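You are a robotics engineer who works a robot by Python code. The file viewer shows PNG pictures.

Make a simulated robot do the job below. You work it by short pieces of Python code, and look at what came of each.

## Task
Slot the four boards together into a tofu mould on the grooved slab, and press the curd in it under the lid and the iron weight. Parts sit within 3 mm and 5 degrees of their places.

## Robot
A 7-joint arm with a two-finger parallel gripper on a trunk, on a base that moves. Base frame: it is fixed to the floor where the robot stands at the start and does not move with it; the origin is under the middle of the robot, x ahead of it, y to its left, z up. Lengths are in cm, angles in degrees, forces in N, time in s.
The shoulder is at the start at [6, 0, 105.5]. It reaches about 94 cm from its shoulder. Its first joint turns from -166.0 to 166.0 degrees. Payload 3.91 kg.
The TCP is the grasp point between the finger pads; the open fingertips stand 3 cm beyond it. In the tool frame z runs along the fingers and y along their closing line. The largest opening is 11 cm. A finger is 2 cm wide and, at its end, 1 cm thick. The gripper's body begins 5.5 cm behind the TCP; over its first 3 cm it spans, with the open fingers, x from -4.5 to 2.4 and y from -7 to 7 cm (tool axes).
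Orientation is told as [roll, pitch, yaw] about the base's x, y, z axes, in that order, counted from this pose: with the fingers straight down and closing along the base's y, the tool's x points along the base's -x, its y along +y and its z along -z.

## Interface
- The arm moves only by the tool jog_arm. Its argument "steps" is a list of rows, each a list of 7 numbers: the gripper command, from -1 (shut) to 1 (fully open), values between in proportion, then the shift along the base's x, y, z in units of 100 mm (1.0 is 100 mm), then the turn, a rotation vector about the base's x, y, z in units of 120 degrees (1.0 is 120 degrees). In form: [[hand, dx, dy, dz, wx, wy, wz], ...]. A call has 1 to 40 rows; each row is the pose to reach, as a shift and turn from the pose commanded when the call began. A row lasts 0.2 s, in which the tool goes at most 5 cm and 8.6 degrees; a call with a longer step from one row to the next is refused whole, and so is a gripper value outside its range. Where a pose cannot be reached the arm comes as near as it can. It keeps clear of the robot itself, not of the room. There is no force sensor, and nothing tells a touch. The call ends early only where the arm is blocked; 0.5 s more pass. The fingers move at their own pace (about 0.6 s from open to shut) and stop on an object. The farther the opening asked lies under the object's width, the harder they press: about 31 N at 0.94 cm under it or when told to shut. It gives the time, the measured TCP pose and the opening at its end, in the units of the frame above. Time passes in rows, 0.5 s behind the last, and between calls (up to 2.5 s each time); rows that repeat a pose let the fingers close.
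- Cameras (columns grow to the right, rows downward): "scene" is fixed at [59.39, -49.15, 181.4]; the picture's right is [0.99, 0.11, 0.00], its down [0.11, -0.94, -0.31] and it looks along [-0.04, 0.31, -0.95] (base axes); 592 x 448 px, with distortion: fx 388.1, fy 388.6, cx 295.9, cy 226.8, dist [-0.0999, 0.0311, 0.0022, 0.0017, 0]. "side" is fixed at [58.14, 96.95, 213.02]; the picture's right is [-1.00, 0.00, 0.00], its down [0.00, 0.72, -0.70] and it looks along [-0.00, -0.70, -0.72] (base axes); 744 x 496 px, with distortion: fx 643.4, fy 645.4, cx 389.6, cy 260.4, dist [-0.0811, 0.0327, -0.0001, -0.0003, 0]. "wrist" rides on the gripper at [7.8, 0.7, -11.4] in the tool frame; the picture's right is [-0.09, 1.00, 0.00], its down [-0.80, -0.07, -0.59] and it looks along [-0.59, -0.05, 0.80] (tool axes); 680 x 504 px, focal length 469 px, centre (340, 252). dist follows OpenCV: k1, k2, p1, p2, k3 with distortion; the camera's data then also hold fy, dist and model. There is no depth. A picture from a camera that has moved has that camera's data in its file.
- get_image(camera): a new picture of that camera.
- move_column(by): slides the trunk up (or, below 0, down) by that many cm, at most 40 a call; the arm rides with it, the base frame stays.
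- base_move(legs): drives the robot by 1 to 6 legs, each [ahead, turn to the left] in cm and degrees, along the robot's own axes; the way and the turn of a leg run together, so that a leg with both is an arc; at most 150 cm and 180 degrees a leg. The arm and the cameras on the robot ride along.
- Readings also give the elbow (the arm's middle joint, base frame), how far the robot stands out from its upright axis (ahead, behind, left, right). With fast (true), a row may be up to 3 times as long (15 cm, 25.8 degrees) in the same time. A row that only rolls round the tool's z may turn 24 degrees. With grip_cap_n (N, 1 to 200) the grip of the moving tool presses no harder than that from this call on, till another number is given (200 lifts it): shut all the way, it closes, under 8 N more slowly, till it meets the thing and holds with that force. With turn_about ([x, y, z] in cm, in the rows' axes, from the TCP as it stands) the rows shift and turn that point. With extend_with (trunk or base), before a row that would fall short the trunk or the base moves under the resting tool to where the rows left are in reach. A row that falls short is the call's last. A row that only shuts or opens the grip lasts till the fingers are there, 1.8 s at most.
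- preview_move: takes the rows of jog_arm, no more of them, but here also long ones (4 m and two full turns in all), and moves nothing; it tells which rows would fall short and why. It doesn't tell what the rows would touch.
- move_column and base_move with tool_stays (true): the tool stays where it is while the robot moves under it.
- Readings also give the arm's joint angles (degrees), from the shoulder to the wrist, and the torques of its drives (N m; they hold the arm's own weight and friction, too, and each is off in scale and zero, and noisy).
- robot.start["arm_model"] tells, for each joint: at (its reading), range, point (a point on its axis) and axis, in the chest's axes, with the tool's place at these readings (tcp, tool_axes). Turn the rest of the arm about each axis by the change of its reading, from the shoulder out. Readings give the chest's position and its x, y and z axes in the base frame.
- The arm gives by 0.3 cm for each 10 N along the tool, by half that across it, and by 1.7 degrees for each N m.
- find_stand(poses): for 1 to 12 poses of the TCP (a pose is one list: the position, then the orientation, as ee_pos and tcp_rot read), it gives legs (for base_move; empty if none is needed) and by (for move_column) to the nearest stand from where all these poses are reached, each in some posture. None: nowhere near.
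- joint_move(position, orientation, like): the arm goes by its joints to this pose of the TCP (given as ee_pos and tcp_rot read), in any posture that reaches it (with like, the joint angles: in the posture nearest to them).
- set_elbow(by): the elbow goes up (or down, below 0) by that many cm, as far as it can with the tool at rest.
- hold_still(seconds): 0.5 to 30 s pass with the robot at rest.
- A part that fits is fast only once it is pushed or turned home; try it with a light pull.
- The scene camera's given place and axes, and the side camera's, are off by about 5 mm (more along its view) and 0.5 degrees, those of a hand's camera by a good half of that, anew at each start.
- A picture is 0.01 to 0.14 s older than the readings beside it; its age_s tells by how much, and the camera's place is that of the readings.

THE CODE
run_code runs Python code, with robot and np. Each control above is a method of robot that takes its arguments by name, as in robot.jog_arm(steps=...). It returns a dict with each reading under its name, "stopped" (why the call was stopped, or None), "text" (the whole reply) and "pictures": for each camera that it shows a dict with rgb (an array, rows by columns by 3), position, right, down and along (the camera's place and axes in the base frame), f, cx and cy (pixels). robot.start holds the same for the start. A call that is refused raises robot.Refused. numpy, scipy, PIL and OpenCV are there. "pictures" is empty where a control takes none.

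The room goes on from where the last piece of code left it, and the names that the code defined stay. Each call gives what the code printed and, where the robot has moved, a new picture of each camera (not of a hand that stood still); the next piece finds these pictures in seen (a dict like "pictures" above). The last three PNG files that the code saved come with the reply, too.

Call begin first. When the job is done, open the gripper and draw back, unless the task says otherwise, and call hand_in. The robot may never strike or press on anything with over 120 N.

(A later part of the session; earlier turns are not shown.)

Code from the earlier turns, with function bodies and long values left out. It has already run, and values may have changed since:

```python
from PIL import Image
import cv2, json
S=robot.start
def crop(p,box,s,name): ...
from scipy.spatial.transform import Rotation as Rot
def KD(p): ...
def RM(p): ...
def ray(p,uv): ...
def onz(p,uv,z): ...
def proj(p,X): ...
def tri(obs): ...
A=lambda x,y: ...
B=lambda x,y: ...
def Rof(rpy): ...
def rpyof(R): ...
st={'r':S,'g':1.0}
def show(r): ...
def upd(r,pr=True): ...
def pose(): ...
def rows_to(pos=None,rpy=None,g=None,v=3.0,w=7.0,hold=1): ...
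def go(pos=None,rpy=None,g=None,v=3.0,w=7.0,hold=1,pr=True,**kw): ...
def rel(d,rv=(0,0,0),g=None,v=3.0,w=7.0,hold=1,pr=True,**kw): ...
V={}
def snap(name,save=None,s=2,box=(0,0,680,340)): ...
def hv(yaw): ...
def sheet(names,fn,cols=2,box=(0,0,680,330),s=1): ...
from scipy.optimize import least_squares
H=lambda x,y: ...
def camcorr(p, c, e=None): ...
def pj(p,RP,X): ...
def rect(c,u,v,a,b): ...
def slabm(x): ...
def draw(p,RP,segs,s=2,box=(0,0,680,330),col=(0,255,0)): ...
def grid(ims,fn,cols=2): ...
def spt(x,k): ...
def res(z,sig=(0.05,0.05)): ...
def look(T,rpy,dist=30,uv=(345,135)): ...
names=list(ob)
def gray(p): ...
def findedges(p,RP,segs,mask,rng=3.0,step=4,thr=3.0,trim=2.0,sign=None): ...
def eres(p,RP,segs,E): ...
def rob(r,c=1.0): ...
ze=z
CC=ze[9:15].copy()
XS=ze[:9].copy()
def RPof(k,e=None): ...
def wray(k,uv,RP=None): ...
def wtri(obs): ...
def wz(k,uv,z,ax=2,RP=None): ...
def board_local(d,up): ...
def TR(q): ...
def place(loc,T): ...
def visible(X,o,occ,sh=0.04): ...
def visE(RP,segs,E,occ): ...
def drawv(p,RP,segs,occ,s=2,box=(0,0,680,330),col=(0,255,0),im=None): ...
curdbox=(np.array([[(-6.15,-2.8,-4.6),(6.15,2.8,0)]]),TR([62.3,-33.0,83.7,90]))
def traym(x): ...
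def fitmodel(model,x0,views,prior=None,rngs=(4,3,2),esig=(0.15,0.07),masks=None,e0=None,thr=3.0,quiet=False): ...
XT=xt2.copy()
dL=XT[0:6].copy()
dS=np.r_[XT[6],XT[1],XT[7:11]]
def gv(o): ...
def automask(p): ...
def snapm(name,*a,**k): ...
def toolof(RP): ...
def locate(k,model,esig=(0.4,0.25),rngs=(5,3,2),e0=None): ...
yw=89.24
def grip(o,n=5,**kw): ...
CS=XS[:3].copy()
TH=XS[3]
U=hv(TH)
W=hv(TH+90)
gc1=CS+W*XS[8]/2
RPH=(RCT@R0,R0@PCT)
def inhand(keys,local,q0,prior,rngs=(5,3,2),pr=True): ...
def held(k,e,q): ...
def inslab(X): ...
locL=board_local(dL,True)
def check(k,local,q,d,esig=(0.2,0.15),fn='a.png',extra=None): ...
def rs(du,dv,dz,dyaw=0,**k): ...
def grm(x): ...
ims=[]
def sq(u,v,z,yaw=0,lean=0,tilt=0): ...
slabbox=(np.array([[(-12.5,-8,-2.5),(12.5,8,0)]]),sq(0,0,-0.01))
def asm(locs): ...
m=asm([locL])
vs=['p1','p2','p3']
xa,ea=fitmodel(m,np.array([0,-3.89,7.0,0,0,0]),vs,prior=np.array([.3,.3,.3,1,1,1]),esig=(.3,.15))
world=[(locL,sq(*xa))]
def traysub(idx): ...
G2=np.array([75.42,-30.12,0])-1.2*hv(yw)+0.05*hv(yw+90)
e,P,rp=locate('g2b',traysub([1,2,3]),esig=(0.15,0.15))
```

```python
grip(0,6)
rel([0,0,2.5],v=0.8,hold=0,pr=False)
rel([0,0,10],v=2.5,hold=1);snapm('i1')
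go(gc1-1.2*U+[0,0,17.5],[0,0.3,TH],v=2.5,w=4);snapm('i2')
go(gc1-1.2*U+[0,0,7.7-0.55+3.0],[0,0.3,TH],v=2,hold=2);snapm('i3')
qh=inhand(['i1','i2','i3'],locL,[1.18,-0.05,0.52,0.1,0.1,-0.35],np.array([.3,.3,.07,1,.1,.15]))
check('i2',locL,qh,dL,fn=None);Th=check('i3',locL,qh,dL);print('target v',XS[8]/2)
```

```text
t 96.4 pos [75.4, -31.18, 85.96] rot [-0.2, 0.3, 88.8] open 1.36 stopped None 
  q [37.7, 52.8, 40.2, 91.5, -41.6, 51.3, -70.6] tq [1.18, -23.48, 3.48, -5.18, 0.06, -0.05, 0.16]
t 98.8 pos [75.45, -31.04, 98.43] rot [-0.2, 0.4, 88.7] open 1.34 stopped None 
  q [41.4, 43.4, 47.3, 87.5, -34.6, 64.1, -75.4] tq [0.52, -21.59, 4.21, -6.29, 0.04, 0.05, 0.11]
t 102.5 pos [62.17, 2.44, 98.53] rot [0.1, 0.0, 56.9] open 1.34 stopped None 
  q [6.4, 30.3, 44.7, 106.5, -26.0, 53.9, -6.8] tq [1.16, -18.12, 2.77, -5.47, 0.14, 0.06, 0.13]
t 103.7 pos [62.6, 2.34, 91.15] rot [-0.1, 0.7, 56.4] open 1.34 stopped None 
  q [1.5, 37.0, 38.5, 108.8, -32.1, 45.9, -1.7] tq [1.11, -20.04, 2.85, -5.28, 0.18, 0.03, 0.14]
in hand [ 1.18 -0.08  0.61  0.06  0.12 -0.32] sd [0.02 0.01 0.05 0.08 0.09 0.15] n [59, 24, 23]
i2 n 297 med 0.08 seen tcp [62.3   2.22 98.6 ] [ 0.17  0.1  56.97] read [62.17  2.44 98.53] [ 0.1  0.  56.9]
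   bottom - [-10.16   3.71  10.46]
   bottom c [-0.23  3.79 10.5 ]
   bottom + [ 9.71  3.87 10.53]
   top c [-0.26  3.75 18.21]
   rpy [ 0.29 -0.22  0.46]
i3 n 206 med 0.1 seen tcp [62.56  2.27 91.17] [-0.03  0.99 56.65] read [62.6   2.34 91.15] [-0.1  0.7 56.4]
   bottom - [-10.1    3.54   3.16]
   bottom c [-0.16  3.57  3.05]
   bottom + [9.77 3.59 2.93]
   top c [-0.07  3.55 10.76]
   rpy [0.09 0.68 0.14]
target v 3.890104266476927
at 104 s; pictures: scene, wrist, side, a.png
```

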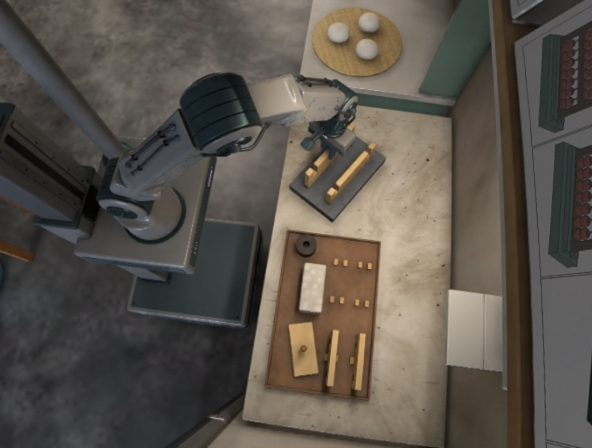

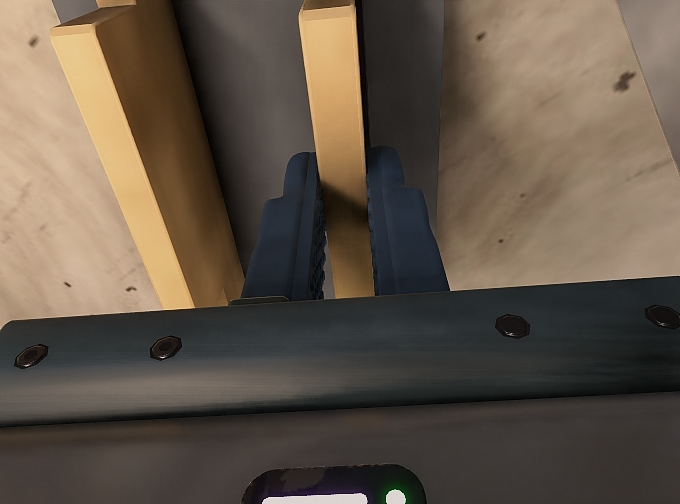

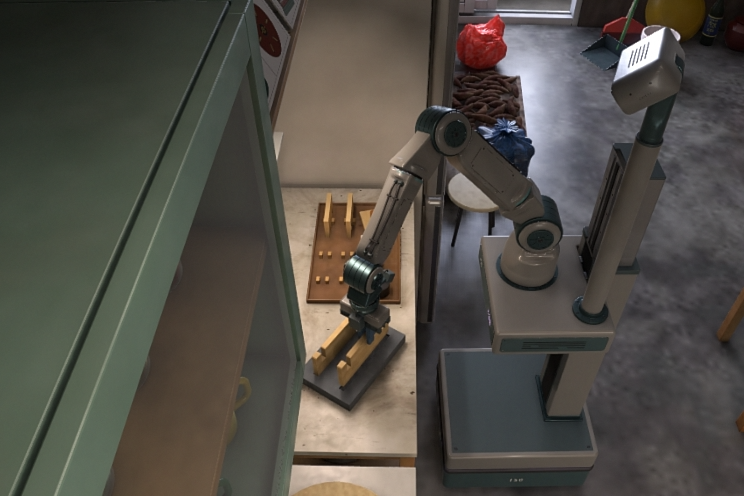

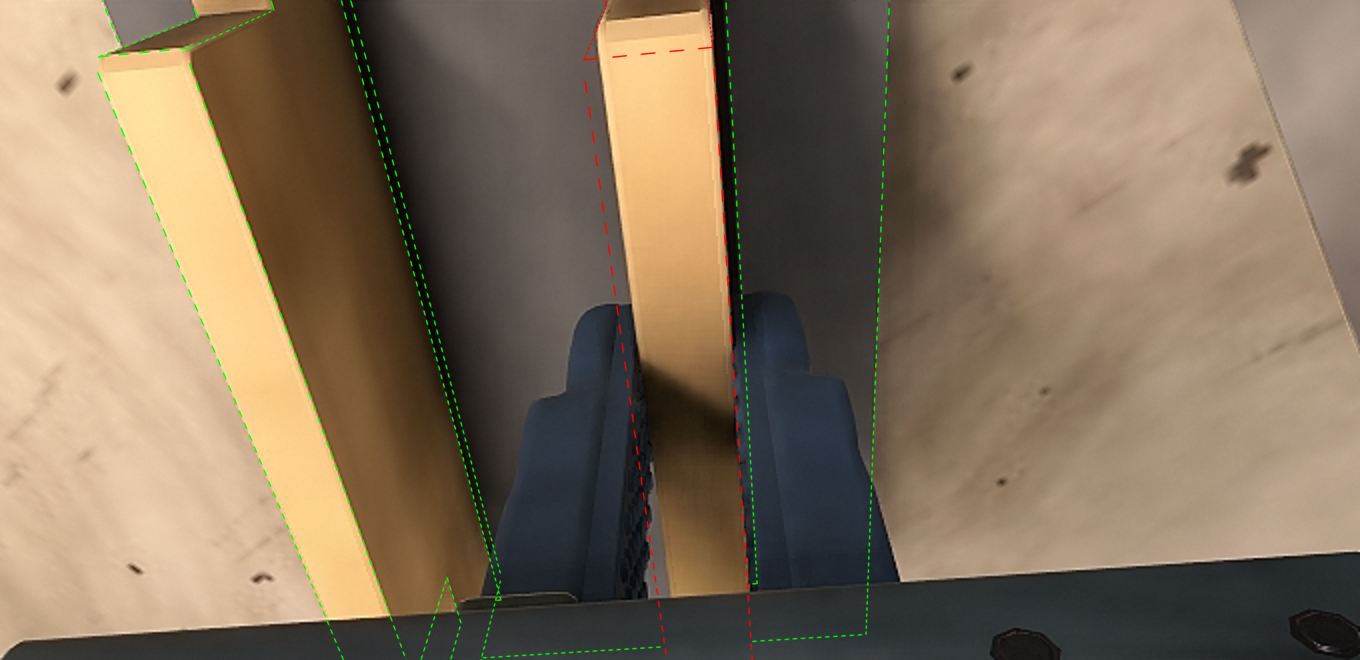

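```python
sheet(['g2b','i1','i2','i3'],'a.png',cols=4,box=(230,0,470,310),s=1.6)
for k in('i1','i2','i3'):
    qq=inhand([k],locL,[1.18,-0.05,-1.2,0.1,0.1,-0.35],np.array([.5,.3,1,1,.15,1.5]),rngs=(8,5,3,2))
T=TR(qq);Image.fromarray(drawv(V['i3'],RPH,place(locL[0],T),[(locL[1],T)],3,(230,0,470,310),col=(255,0,0))).save('b.png')
crop(seen['side'],(290,280,420,420),7,'c.png')
```

```text
in hand [ 1.12 -0.05 -1.1   0.04  0.11 -1.19] sd [0.01 0.01 0.07 0.08 0.15 0.85] n [96]
in hand [ 1.11 -0.06 -1.12  0.22  0.11 -0.79] sd [0.01 0.01 0.12 0.14 0.15 1.24] n [68]
in hand [ 1.09 -0.04 -1.01  0.25  0.11 -0.61] sd [0.01 0.01 0.11 0.14 0.15 1.24] n [63]
at 104 s; pictures: a.png, b.png, c.png
```

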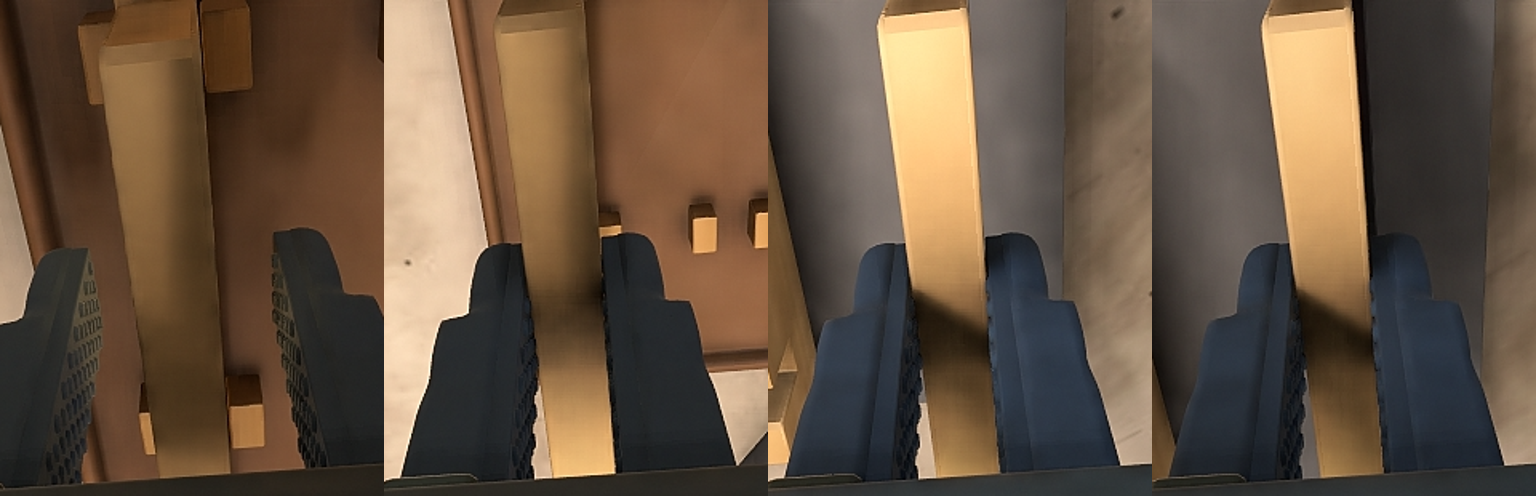

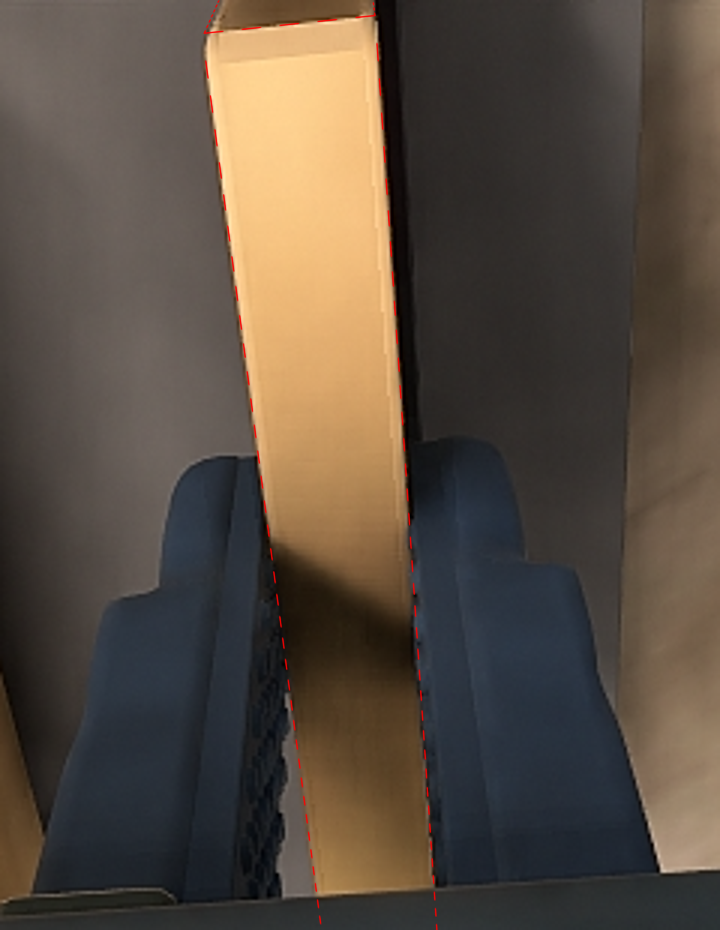

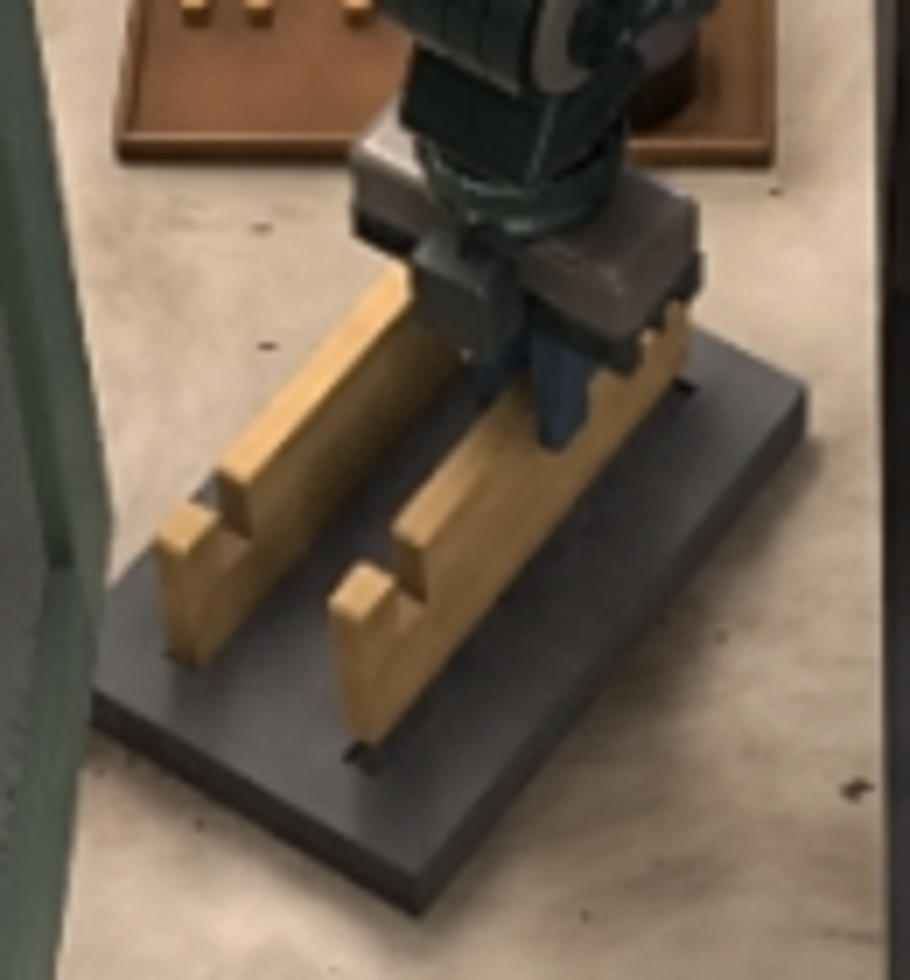

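```python
def und(p,name):
    K,D=KD(p);K2=K.copy();K2[1,1]=K[0,0]
    q={k:p[k] for k in('position','right','down','along','f','cx','cy')}
    h,w=p['rgb'].shape[:2];m1,m2=cv2.initUndistortRectifyMap(K,D,None,K2,(w,h),cv2.CV_32FC1)
    im=cv2.remap(p['rgb'],m1,m2,cv2.INTER_CUBIC);out=np.zeros((504,760,3),np.uint8);out[:h,:w]=im
    q['rgb']=out;q['mask']=np.ones((504,760),np.uint8);V[name]=q;return q
# register fixed cameras on the start pictures (slab + four boards)
FE={}
sgT,ocT=traysub([0,1,2,3]);sg0=np.concatenate([slabm(XS),sgT])
for cam in('side','scene'):
    p=und(S['pictures'][cam],cam+'0')
    if cam=='side': pp=[(spt(XS,('S',-1,-1)),B(378,646)),(spt(XS,('S',-1,1)),B(626,776)),(spt(XS,('S',1,1)),B(350,1126)),([68.6,-55.9,85.6],B(353,66)),([75.1,-56,85.6],B(247,66))]
    else: pp=[(spt(XS,('S',-1,-1)),A(371,432)),(spt(XS,('S',-1,1)),A(198,303)),(spt(XS,('S',1,1)),A(414,69)),(spt(XS,('S',1,-1)),A(583,192)),([68.6,-55.9,85.6],A(358,1104)),([75.1,-56,85.6],A(471,1120))] if False else [(spt(XS,('S',-1,-1)),(240+371/4-.5,110+432/4-.5)),(spt(XS,('S',-1,1)),(240+198/4-.5,110+303/4-.5)),(spt(XS,('S',1,1)),(240+414/4-.5,110+69/4-.5)),([68.6,-55.9,85.6],(240+358/4-.5,110+1104/4-.5)),([75.1,-56,85.6],(240+471/4-.5,110+1120/4-.5))]
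    K,D=KD(S['pictures'][cam]);K2=K.copy();K2[1,1]=K[0,0]
    X=np.array([a for a,b in pp],float);uv=cv2.undistortPoints(np.array([[b for a,b in pp]],float),K,D,P=K2)[:,0] if True else None
    uv=uv.reshape(-1,2) if len(uv)==len(X) else cv2.undistortPoints(np.array([[b] for a,b in pp],float),K,D,P=K2)[:,0]
    e=least_squares(lambda e:np.r_[(pj(p,camcorr(p,e),X)-uv).ravel(),e[:3]/.6,e[3:]/.7],np.zeros(6)).x
    for rng in(2,1.5):
        RP=camcorr(p,e);E=visE(RP,sg0,findedges(p,RP,sg0,p['mask'],rng,step=3),ocT)
        e=least_squares(lambda e:np.r_[rob(eres(p,camcorr(p,e),sg0,E),.5)/.8,e[:3]/.6,e[3:]/.7],e).x
    FE[cam]=e;print(cam,e,np.median(abs(eres(p,camcorr(p,e),sg0,E))))
qh=np.array([1.11,-0.05,-1.1,0.15,0.1,-0.6])
Th=check('i3',locL,qh,dL)
p=und(seen['side'],'sd');RP=camcorr(p,FE['side'])
oc=[(locL[1],Th),(locL[1],world[0][1]),slabbox]
im=drawv(p,RP,np.concatenate([slabm(XS),place(locL[0],world[0][1])]),oc,8,(295,300,415,415));im=drawv(p,RP,place(locL[0],Th),oc,8,(295,300,415,415),(255,0,0),im);Image.fromarray(im).save('b.png')
```

```text
side [-0.12 -0.37  0.02 -0.09  0.35 -0.12] 0.15835618445981003
scene [-0.18 -0.34  0.2  -0.03  0.5   0.45] 0.19978510167623387
i3 n 226 med 0.13 seen tcp [62.55  2.28 91.18] [-0.05  1.03 56.62] read [62.6   2.34 91.15] [-0.1  0.7 56.4]
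   bottom - [-10.16   3.56   1.43]
   bottom c [-0.22  3.6   1.35]
   bottom + [9.72 3.63 1.28]
   top c [-0.16  3.59  9.06]
   rpy [0.06 0.43 0.19]
at 104 s; pictures: a.png, b.png
```

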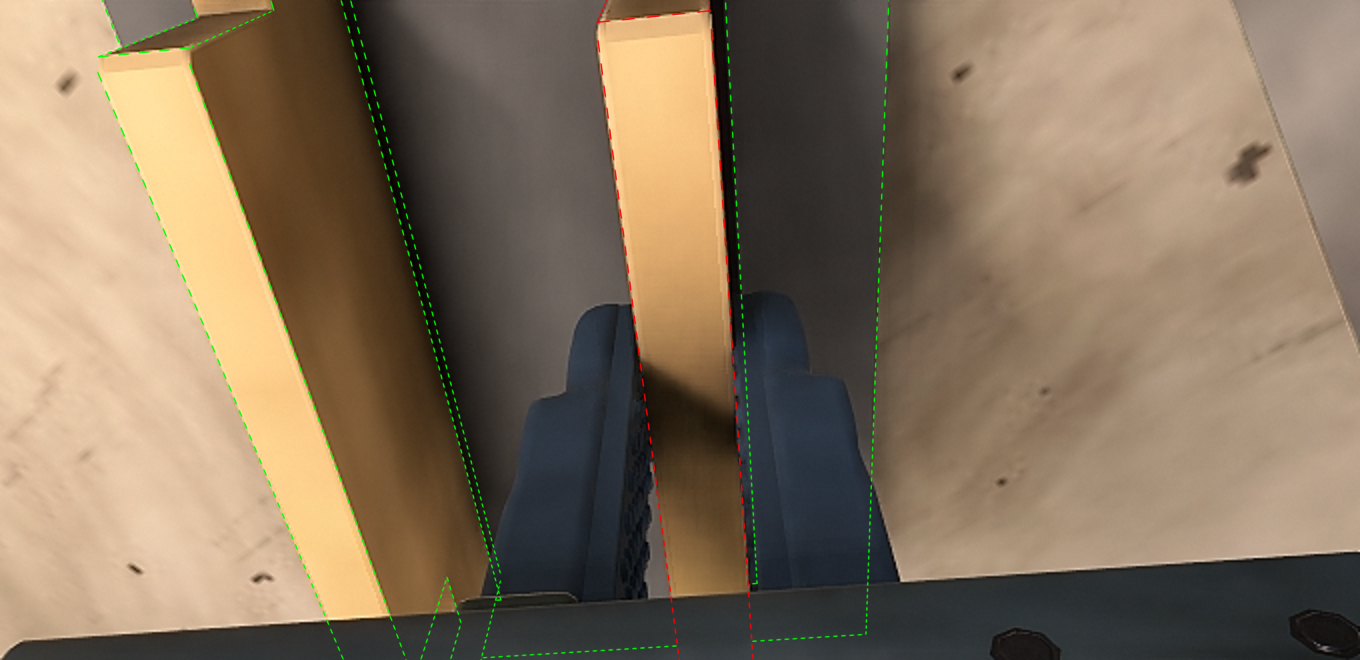

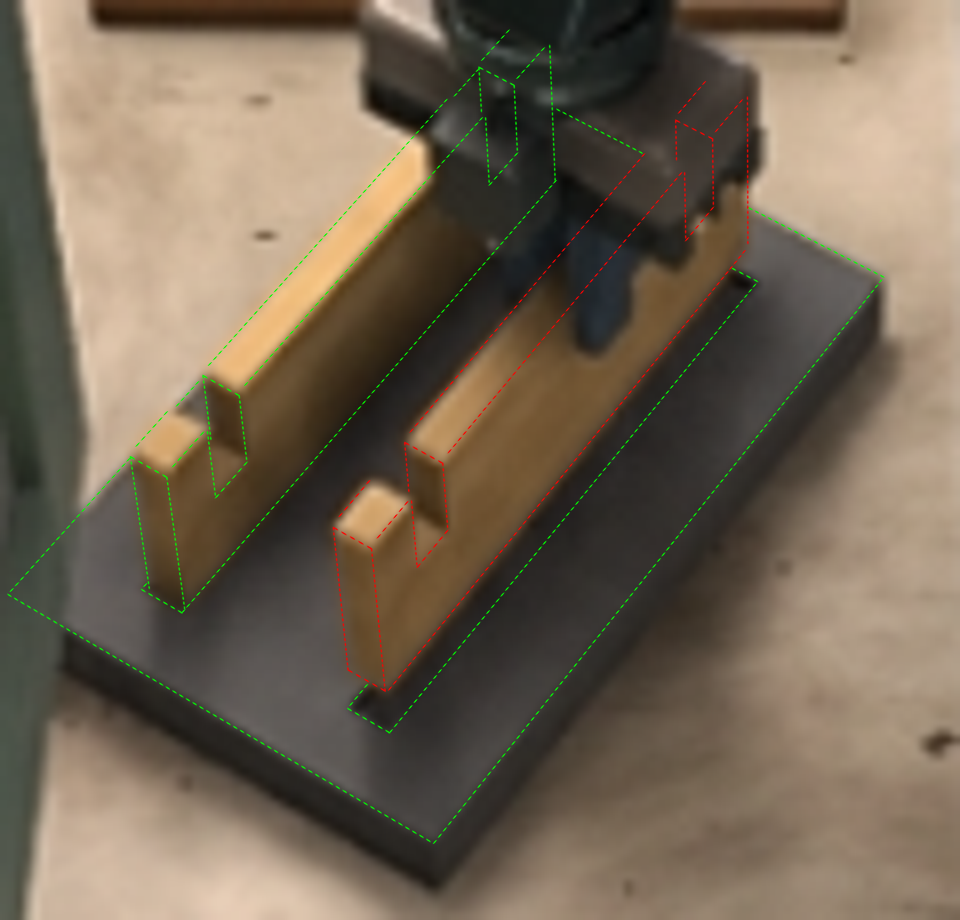

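```python
rel(0.13*U+0.29*W,-0.3*W+np.array([0,0,-0.15]),hold=1)
rs(0,0,-0.9,v=0.5,hold=2);snapm('i4');Th=check('i4',locL,qh,dL)
```

```text
t 104.7 pos [62.35, 2.59, 91.28] rot [-0.2, 0.3, 56.4] open 1.34 stopped None 
  q [1.3, 36.8, 38.5, 109.2, -32.0, 45.4, -1.3] tq [1.68, -18.81, 2.51, -4.68, 0.19, -0.07, 0.13]
t 105.6 pos [62.37, 2.64, 90.39] rot [-0.1, 0.4, 56.4] open 1.34 stopped None 
  q [0.6, 37.8, 37.7, 109.3, -32.8, 44.4, -0.7] tq [1.21, -19.64, 2.87, -4.44, 0.07, 0.04, 0.12]
i4 n 187 med 0.11 seen tcp [62.28  2.4  90.28] [-0.02  0.64 56.4 ] read [62.37  2.64 90.39] [-0.1  0.4 56.4]
   bottom - [-10.14   3.89   0.46]
   bottom c [-0.21  3.89  0.46]
   bottom + [9.73 3.88 0.45]
   top c [-0.2   3.88  8.17]
   rpy [ 0.08  0.04 -0.03]
at 106 s; pictures: scene, wrist, side, a.png
```

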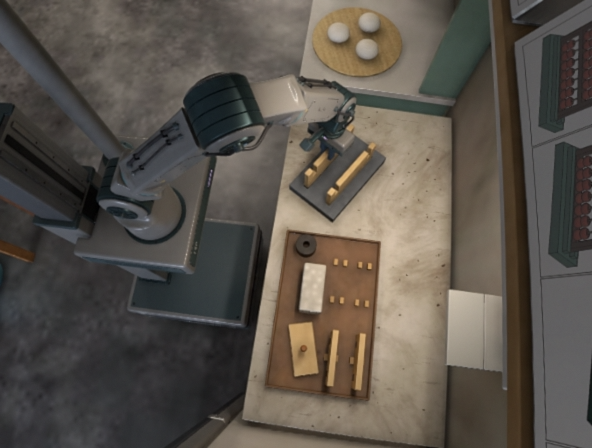

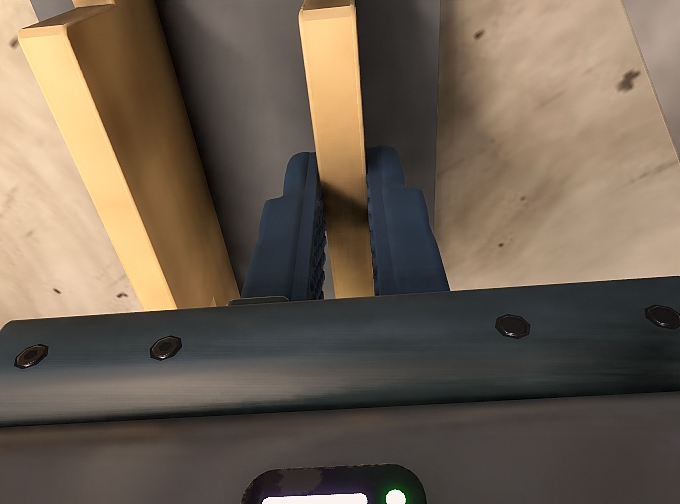

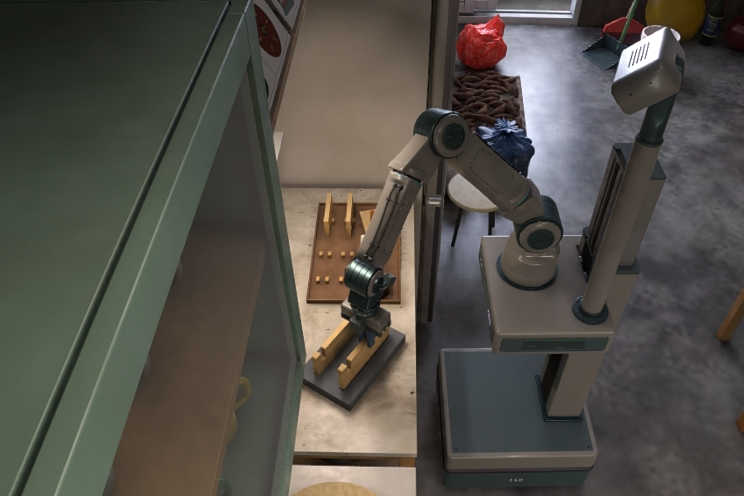

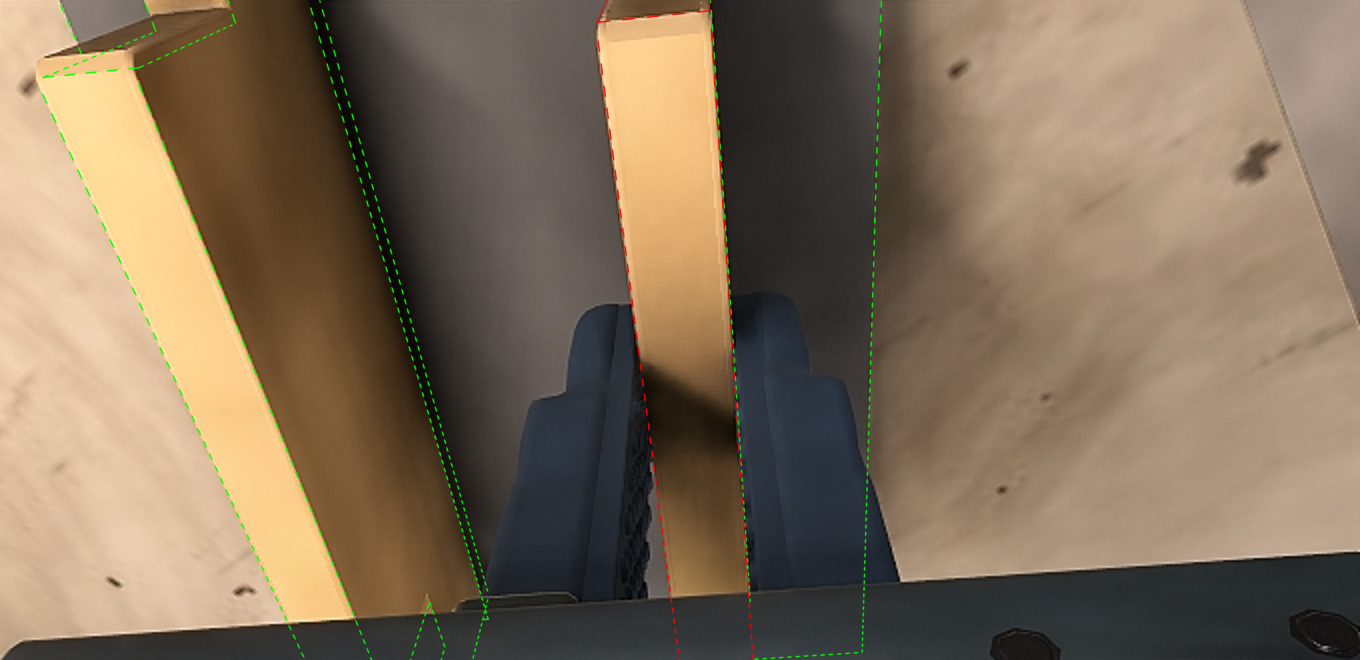

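```python
def check(k,local,q,d,esig=(0.2,0.15),fn='a.png',shift=None,pts=None):
    segs=np.concatenate([slabm(XS)]+[place(l[0],T) for l,T in world]);occ=[(l[1],T) for l,T in world]+[slabbox]
    Th=held(k,None,q);best=None
    oc=occ+[(local[1]+np.array([[-.1]*3,[.1]*3]),Th)]
    e0=np.zeros(6)
    if shift is not None: e0[3:]=RM(V[k])@np.array(shift)
    e,P,rp=locate(k,(segs,oc),esig,rngs=(4,3,2),e0=e0)
    Th=held(k,e,q);L,h=d[0],d[2]
    for nm,pt in pts or (('bottom -',(-L/2,0,-h)),('bottom c',(0,0,-h)),('bottom +',(L/2,0,-h)),('top c',(0,0,0))):
        print('  ',nm,inslab(place(np.array(pt,float),Th)))
    print('   rpy',Rot.from_matrix(Th[0]).as_euler('xyz',degrees=True)-[0,0,TH],' shift',RM(V[k]).T@e[3:])
    if fn:
        oc=occ+[(local[1],Th)];im=drawv(V[k],RPof(k,e),segs,oc);im=drawv(V[k],RPof(k,e),place(local[0],Th),oc,col=(255,0,0),im=im);Image.fromarray(im).save(fn)
    return Th
Th=check('i4',locL,qh,dL,shift=0.2*U)
```

```text
i4 n 199 med 0.1 seen tcp [62.41  2.58 90.27] [ 0.    0.63 56.41] read [62.37  2.64 90.39] [-0.1  0.4 56.4]
   bottom - [-9.93  3.89  0.46]
   bottom c [0.01 3.88 0.45]
   bottom + [9.95 3.88 0.44]
   top c [0.02 3.87 8.16]
   rpy [ 0.1   0.03 -0.02]  shift [0.24 0.1  0.01]
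at 106 s; pictures: a.png
```

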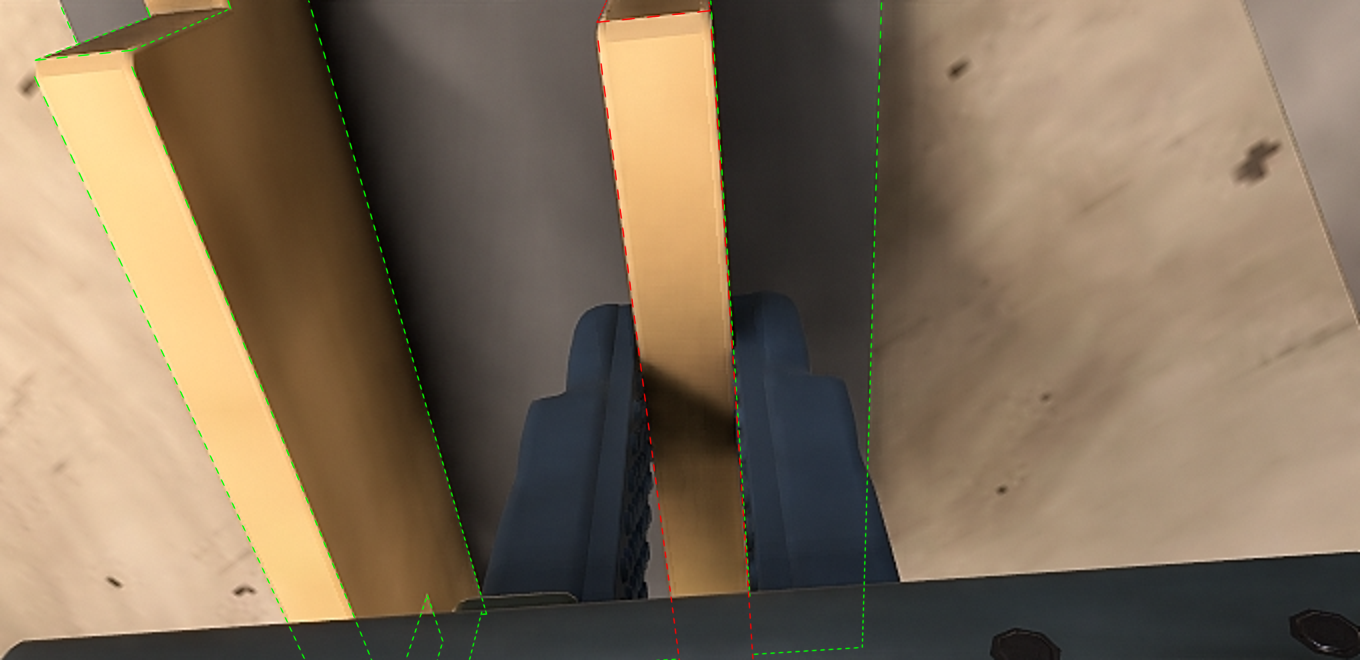

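```python
rs(-0.02,0,-0.8,v=0.25,hold=2);snapm('i5');Th=check('i5',locL,qh,dL,shift=0.2*U,fn=None)
if st['r']['joint torques'][1]<-18.8:
    rs(0,0,-0.45,v=0.2,hold=2);snapm('i6');Th=check('i6',locL,qh,dL,shift=0.2*U)
```

```text
t 106.9 pos [62.41, 2.61, 89.47] rot [-0.1, 0.5, 56.3] open 1.34 stopped None 
  q [0.2, 38.5, 37.0, 109.5, -33.4, 43.5, -0.3] tq [1.26, -20.37, 2.67, -4.85, -0.04, -0.07, 0.12]
i5 n 165 med 0.1 seen tcp [62.57  2.73 89.5 ] [ 0.02  0.47 56.41] read [62.41  2.61 89.47] [-0.1  0.5 56.3]
   bottom - [-9.68  3.84 -0.34]
   bottom c [ 0.26  3.84 -0.32]
   bottom + [10.19  3.84 -0.29]
   top c [0.24 3.82 7.4 ]
   rpy [ 0.12 -0.13 -0.02]  shift [ 0.19  0.18 -0.04]
t 108.0 pos [62.35, 2.61, 89.19] rot [-0.2, 0.3, 56.4] open 1.34 stopped None 
  q [-0.1, 38.9, 36.7, 109.5, -33.7, 43.1, -0.1] tq [0.83, -18.19, 2.8, -4.5, 0.09, 0.31, 0.03]
i6 n 159 med 0.11 seen tcp [62.58  2.76 89.15] [-0.    0.44 56.42] read [62.35  2.61 89.19] [-0.2  0.3 56.4]
   bottom - [-9.65  3.85 -0.69]
   bottom c [ 0.29  3.85 -0.67]
   bottom + [10.23  3.84 -0.64]
   top c [0.27 3.83 7.05]
   rpy [ 0.1  -0.16 -0.  ]  shift [ 0.23  0.18 -0.07]
at 108 s; pictures: scene, wrist, side, a.png
```

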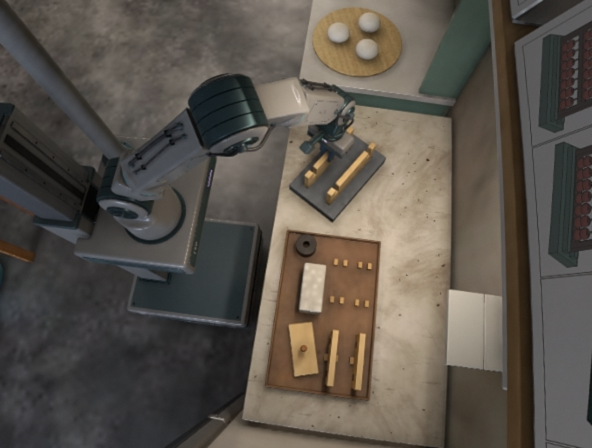

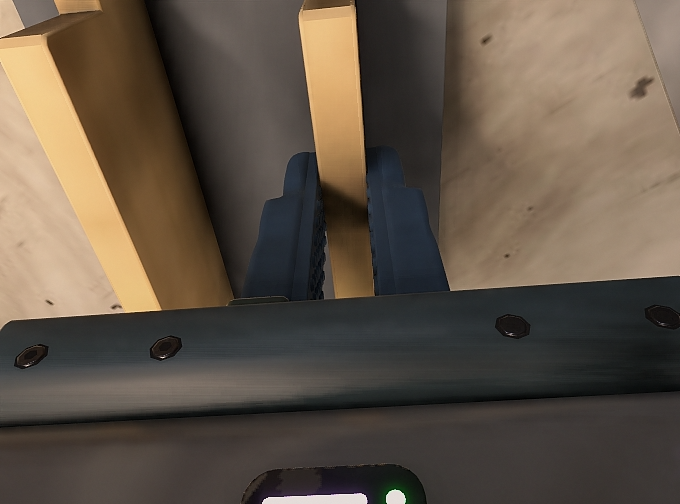

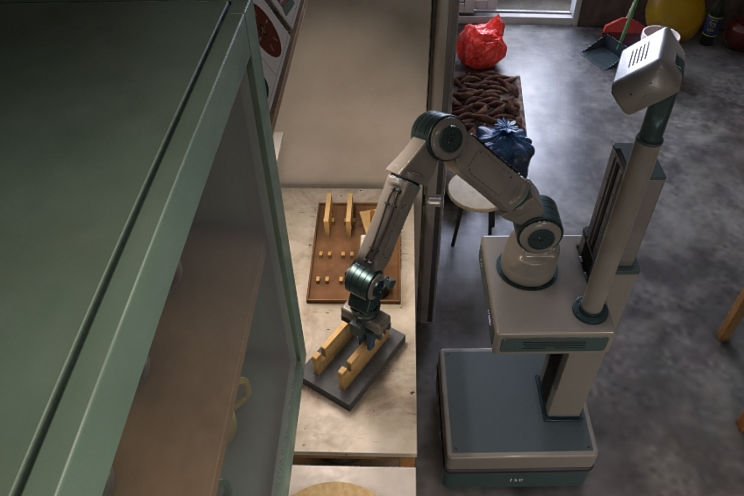

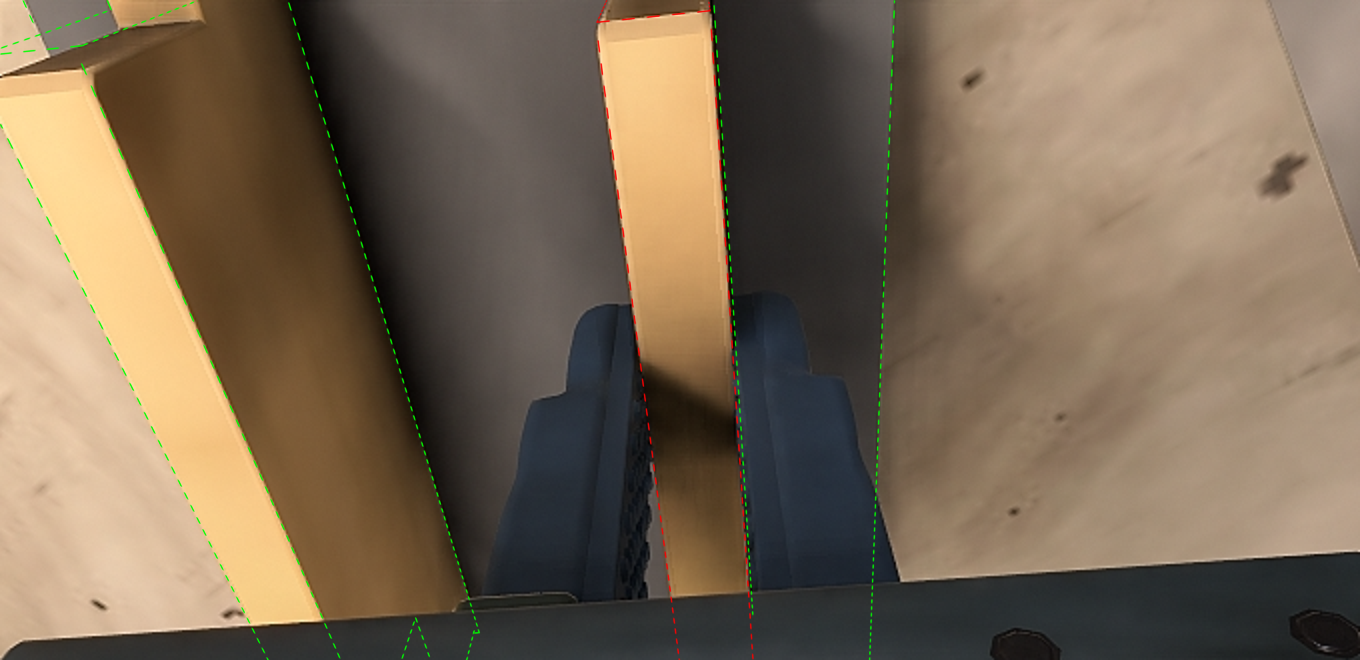

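```python
rs(0,0,0.1,hold=1,pr=False)
grip(3.6,6)
rs(0,0,10,v=2,hold=0,pr=False)
go(CS-4.0*hv(20)+[0,0,21],[0,0,20],g=1,hold=2);snapm('q1')
go(CS-4.0*hv(-33.4)+[0,0,21],[0,0,-33.4],hold=2);snapm('q2')
go(CS-5.0*hv(-70)+[0,0,21],[0,0,-70],hold=2);snapm('q3')
m=asm([locL,locL]);vs=['q1','q2','q3']
xb,eb=fitmodel(m,np.r_[xa,0,3.89,6.92,0,0,0],vs,prior=np.array([.3,.3,.3,1,1,1]*2),esig=(.3,.15))
grid([drawv(V[k],RPof(k,eb[i]),*m(xb),1.6,(100,0,600,310)) for i,k in enumerate(vs)],'a.png')
```

```text
t 110.1 pos [62.36, 2.63, 89.18] rot [-0.3, 0.3, 56.4] open 3.64 stopped None 
  q [-0.2, 38.9, 36.6, 109.5, -33.7, 43.1, 0.0] tq [1.21, -19.8, 2.61, -4.35, 0.03, -0.03, 0.07]
t 113.3 pos [62.58, -0.1, 101.89] rot [0.3, 0.1, 19.8] open 10.97 stopped None 
  q [4.5, 23.7, 36.9, 105.9, -16.7, 55.9, 19.8] tq [1.82, -17.12, 1.86, -5.59, 0.08, 0.0, 0.05]
t 115.4 pos [63.12, 3.54, 101.98] rot [-0.2, 0.2, -33.3] open 10.97 stopped None 
  q [-8.6, 24.6, 25.8, 101.5, -12.5, 56.9, 72.5] tq [2.02, -18.25, 1.38, -5.85, 0.11, -0.13, 0.07]
t 117.1 pos [64.49, 5.98, 102.08] rot [-0.1, -0.2, -69.8] open 10.97 stopped None 
  q [-17.6, 26.8, 17.0, 96.3, -9.1, 58.3, 107.5] tq [1.64, -19.62, 0.9, -6.3, 0.07, -0.07, 0.03]
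cost 124.9 n 1868 
x [-0.04 -3.81  6.94 -0.03 -0.21  0.15  0.02  3.88  6.93  0.08 -0.16 -0.04] 
sd [0.02 0.01 0.02 0.06 0.14 0.13 0.02 0.01 0.02 0.05 0.13 0.16]
at 117 s; pictures: scene, wrist, side, a.png
```

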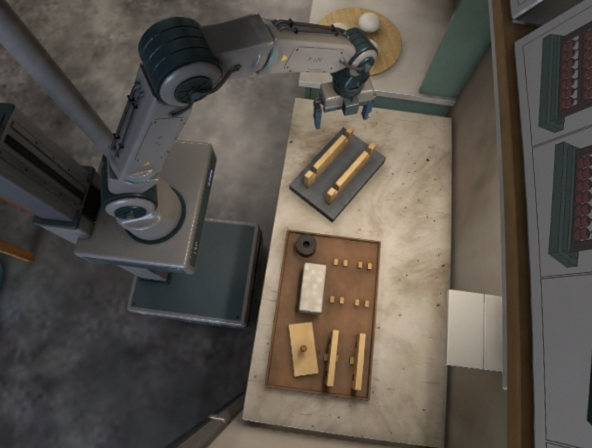

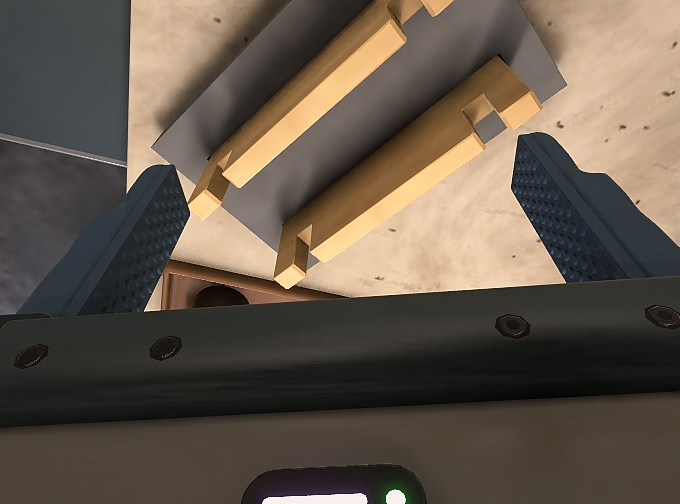

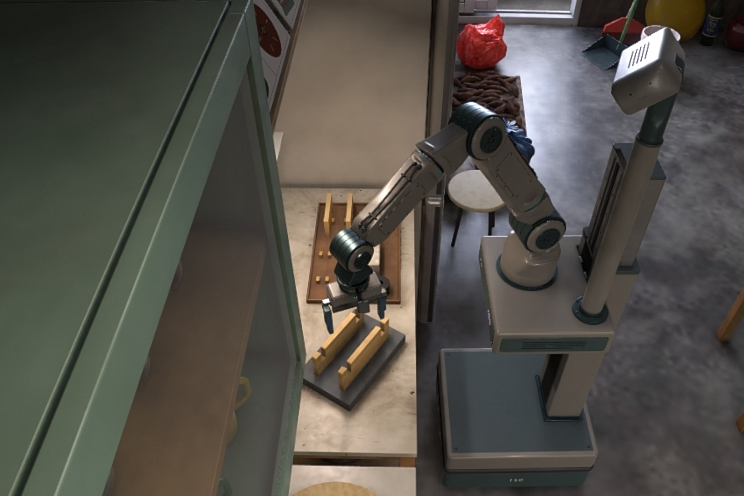

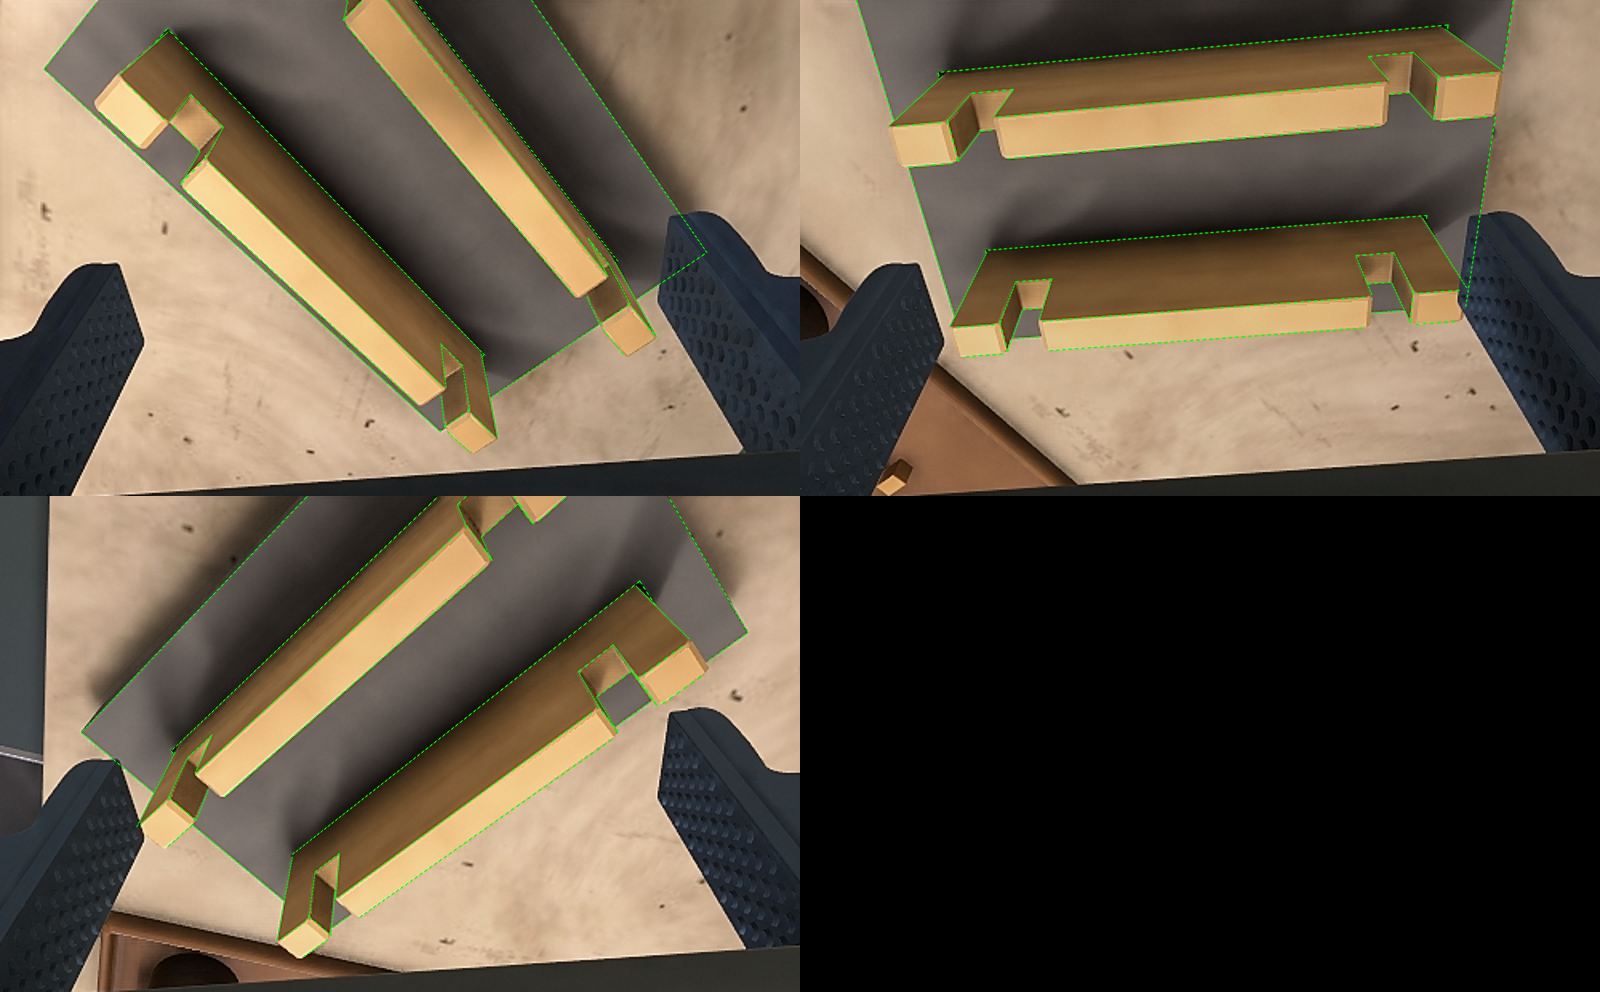

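```python
xb[1]=-3.84
world=[(locL,sq(*xb[:6])),(locL,sq(*xb[6:]))]
ys=-90.75
def approachS(i,tag):
    q=XT[12+4*i:16+4*i];G=np.array([q[0],q[1],0])-1.2*hv(ys)+0.06*hv(ys+90)
    go(G+[0,0,99],[0,0,ys],g=gv(3.6))
    go(G+[0,0,90],[0,0,ys],hold=2);snapm(tag)
    rest=[j for j in(2,3) if j>=i]
    e,P,rp=locate(tag,traysub(rest),esig=(0.15,0.15));print('want',G)
    rel([*(G-P)[:2],85.1-P[2]],(0,0,ys-rp[2]),v=1.5,hold=2);snapm(tag+'b')
    e,P,rp=locate(tag+'b',traysub(rest),esig=(0.15,0.15))
    Image.fromarray(drawv(V[tag+'b'],RPof(tag+'b',e),*traysub(rest))).save('a.png')
approachS(2,'g3')
```

```text
t 121.5 pos [68.77, -48.26, 98.82] rot [0.5, 0.0, -91.0] open 3.64 stopped None 
  q [31.4, 34.5, 2.0, 87.4, -1.0, 57.8, 61.7] tq [0.88, -22.12, -0.43, -6.39, -0.01, -0.13, 0.2]
t 122.5 pos [68.79, -48.16, 90.1] rot [-0.4, 0.1, -90.4] open 3.64 stopped None 
  q [31.7, 41.6, 2.5, 90.6, -2.4, 48.0, 62.2] tq [1.44, -23.03, -0.15, -5.2, 0.08, -0.11, 0.06]
g3 n 281 med 0.16 seen tcp [ 68.99 -48.23  90.17] [ -0.16  -0.04 -90.47] read [ 68.79 -48.16  90.1 ] [ -0.4   0.1 -90.4]
want [ 68.77 -48.28   0.  ]
t 123.8 pos [68.45, -48.11, 85.08] rot [-0.3, -0.4, -91.0] open 3.64 stopped None 
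  q [31.1, 46.2, 1.6, 92.0, -2.4, 42.0, 62.7] tq [0.98, -24.45, -0.48, -5.45, 0.02, -0.1, 0.14]
g3b n 200 med 0.17 seen tcp [ 68.67 -48.33  85.14] [ -0.32  -0.33 -90.94] read [ 68.45 -48.11  85.08] [ -0.3  -0.4 -91. ]
at 124 s; pictures: scene, wrist, side, a.png
```

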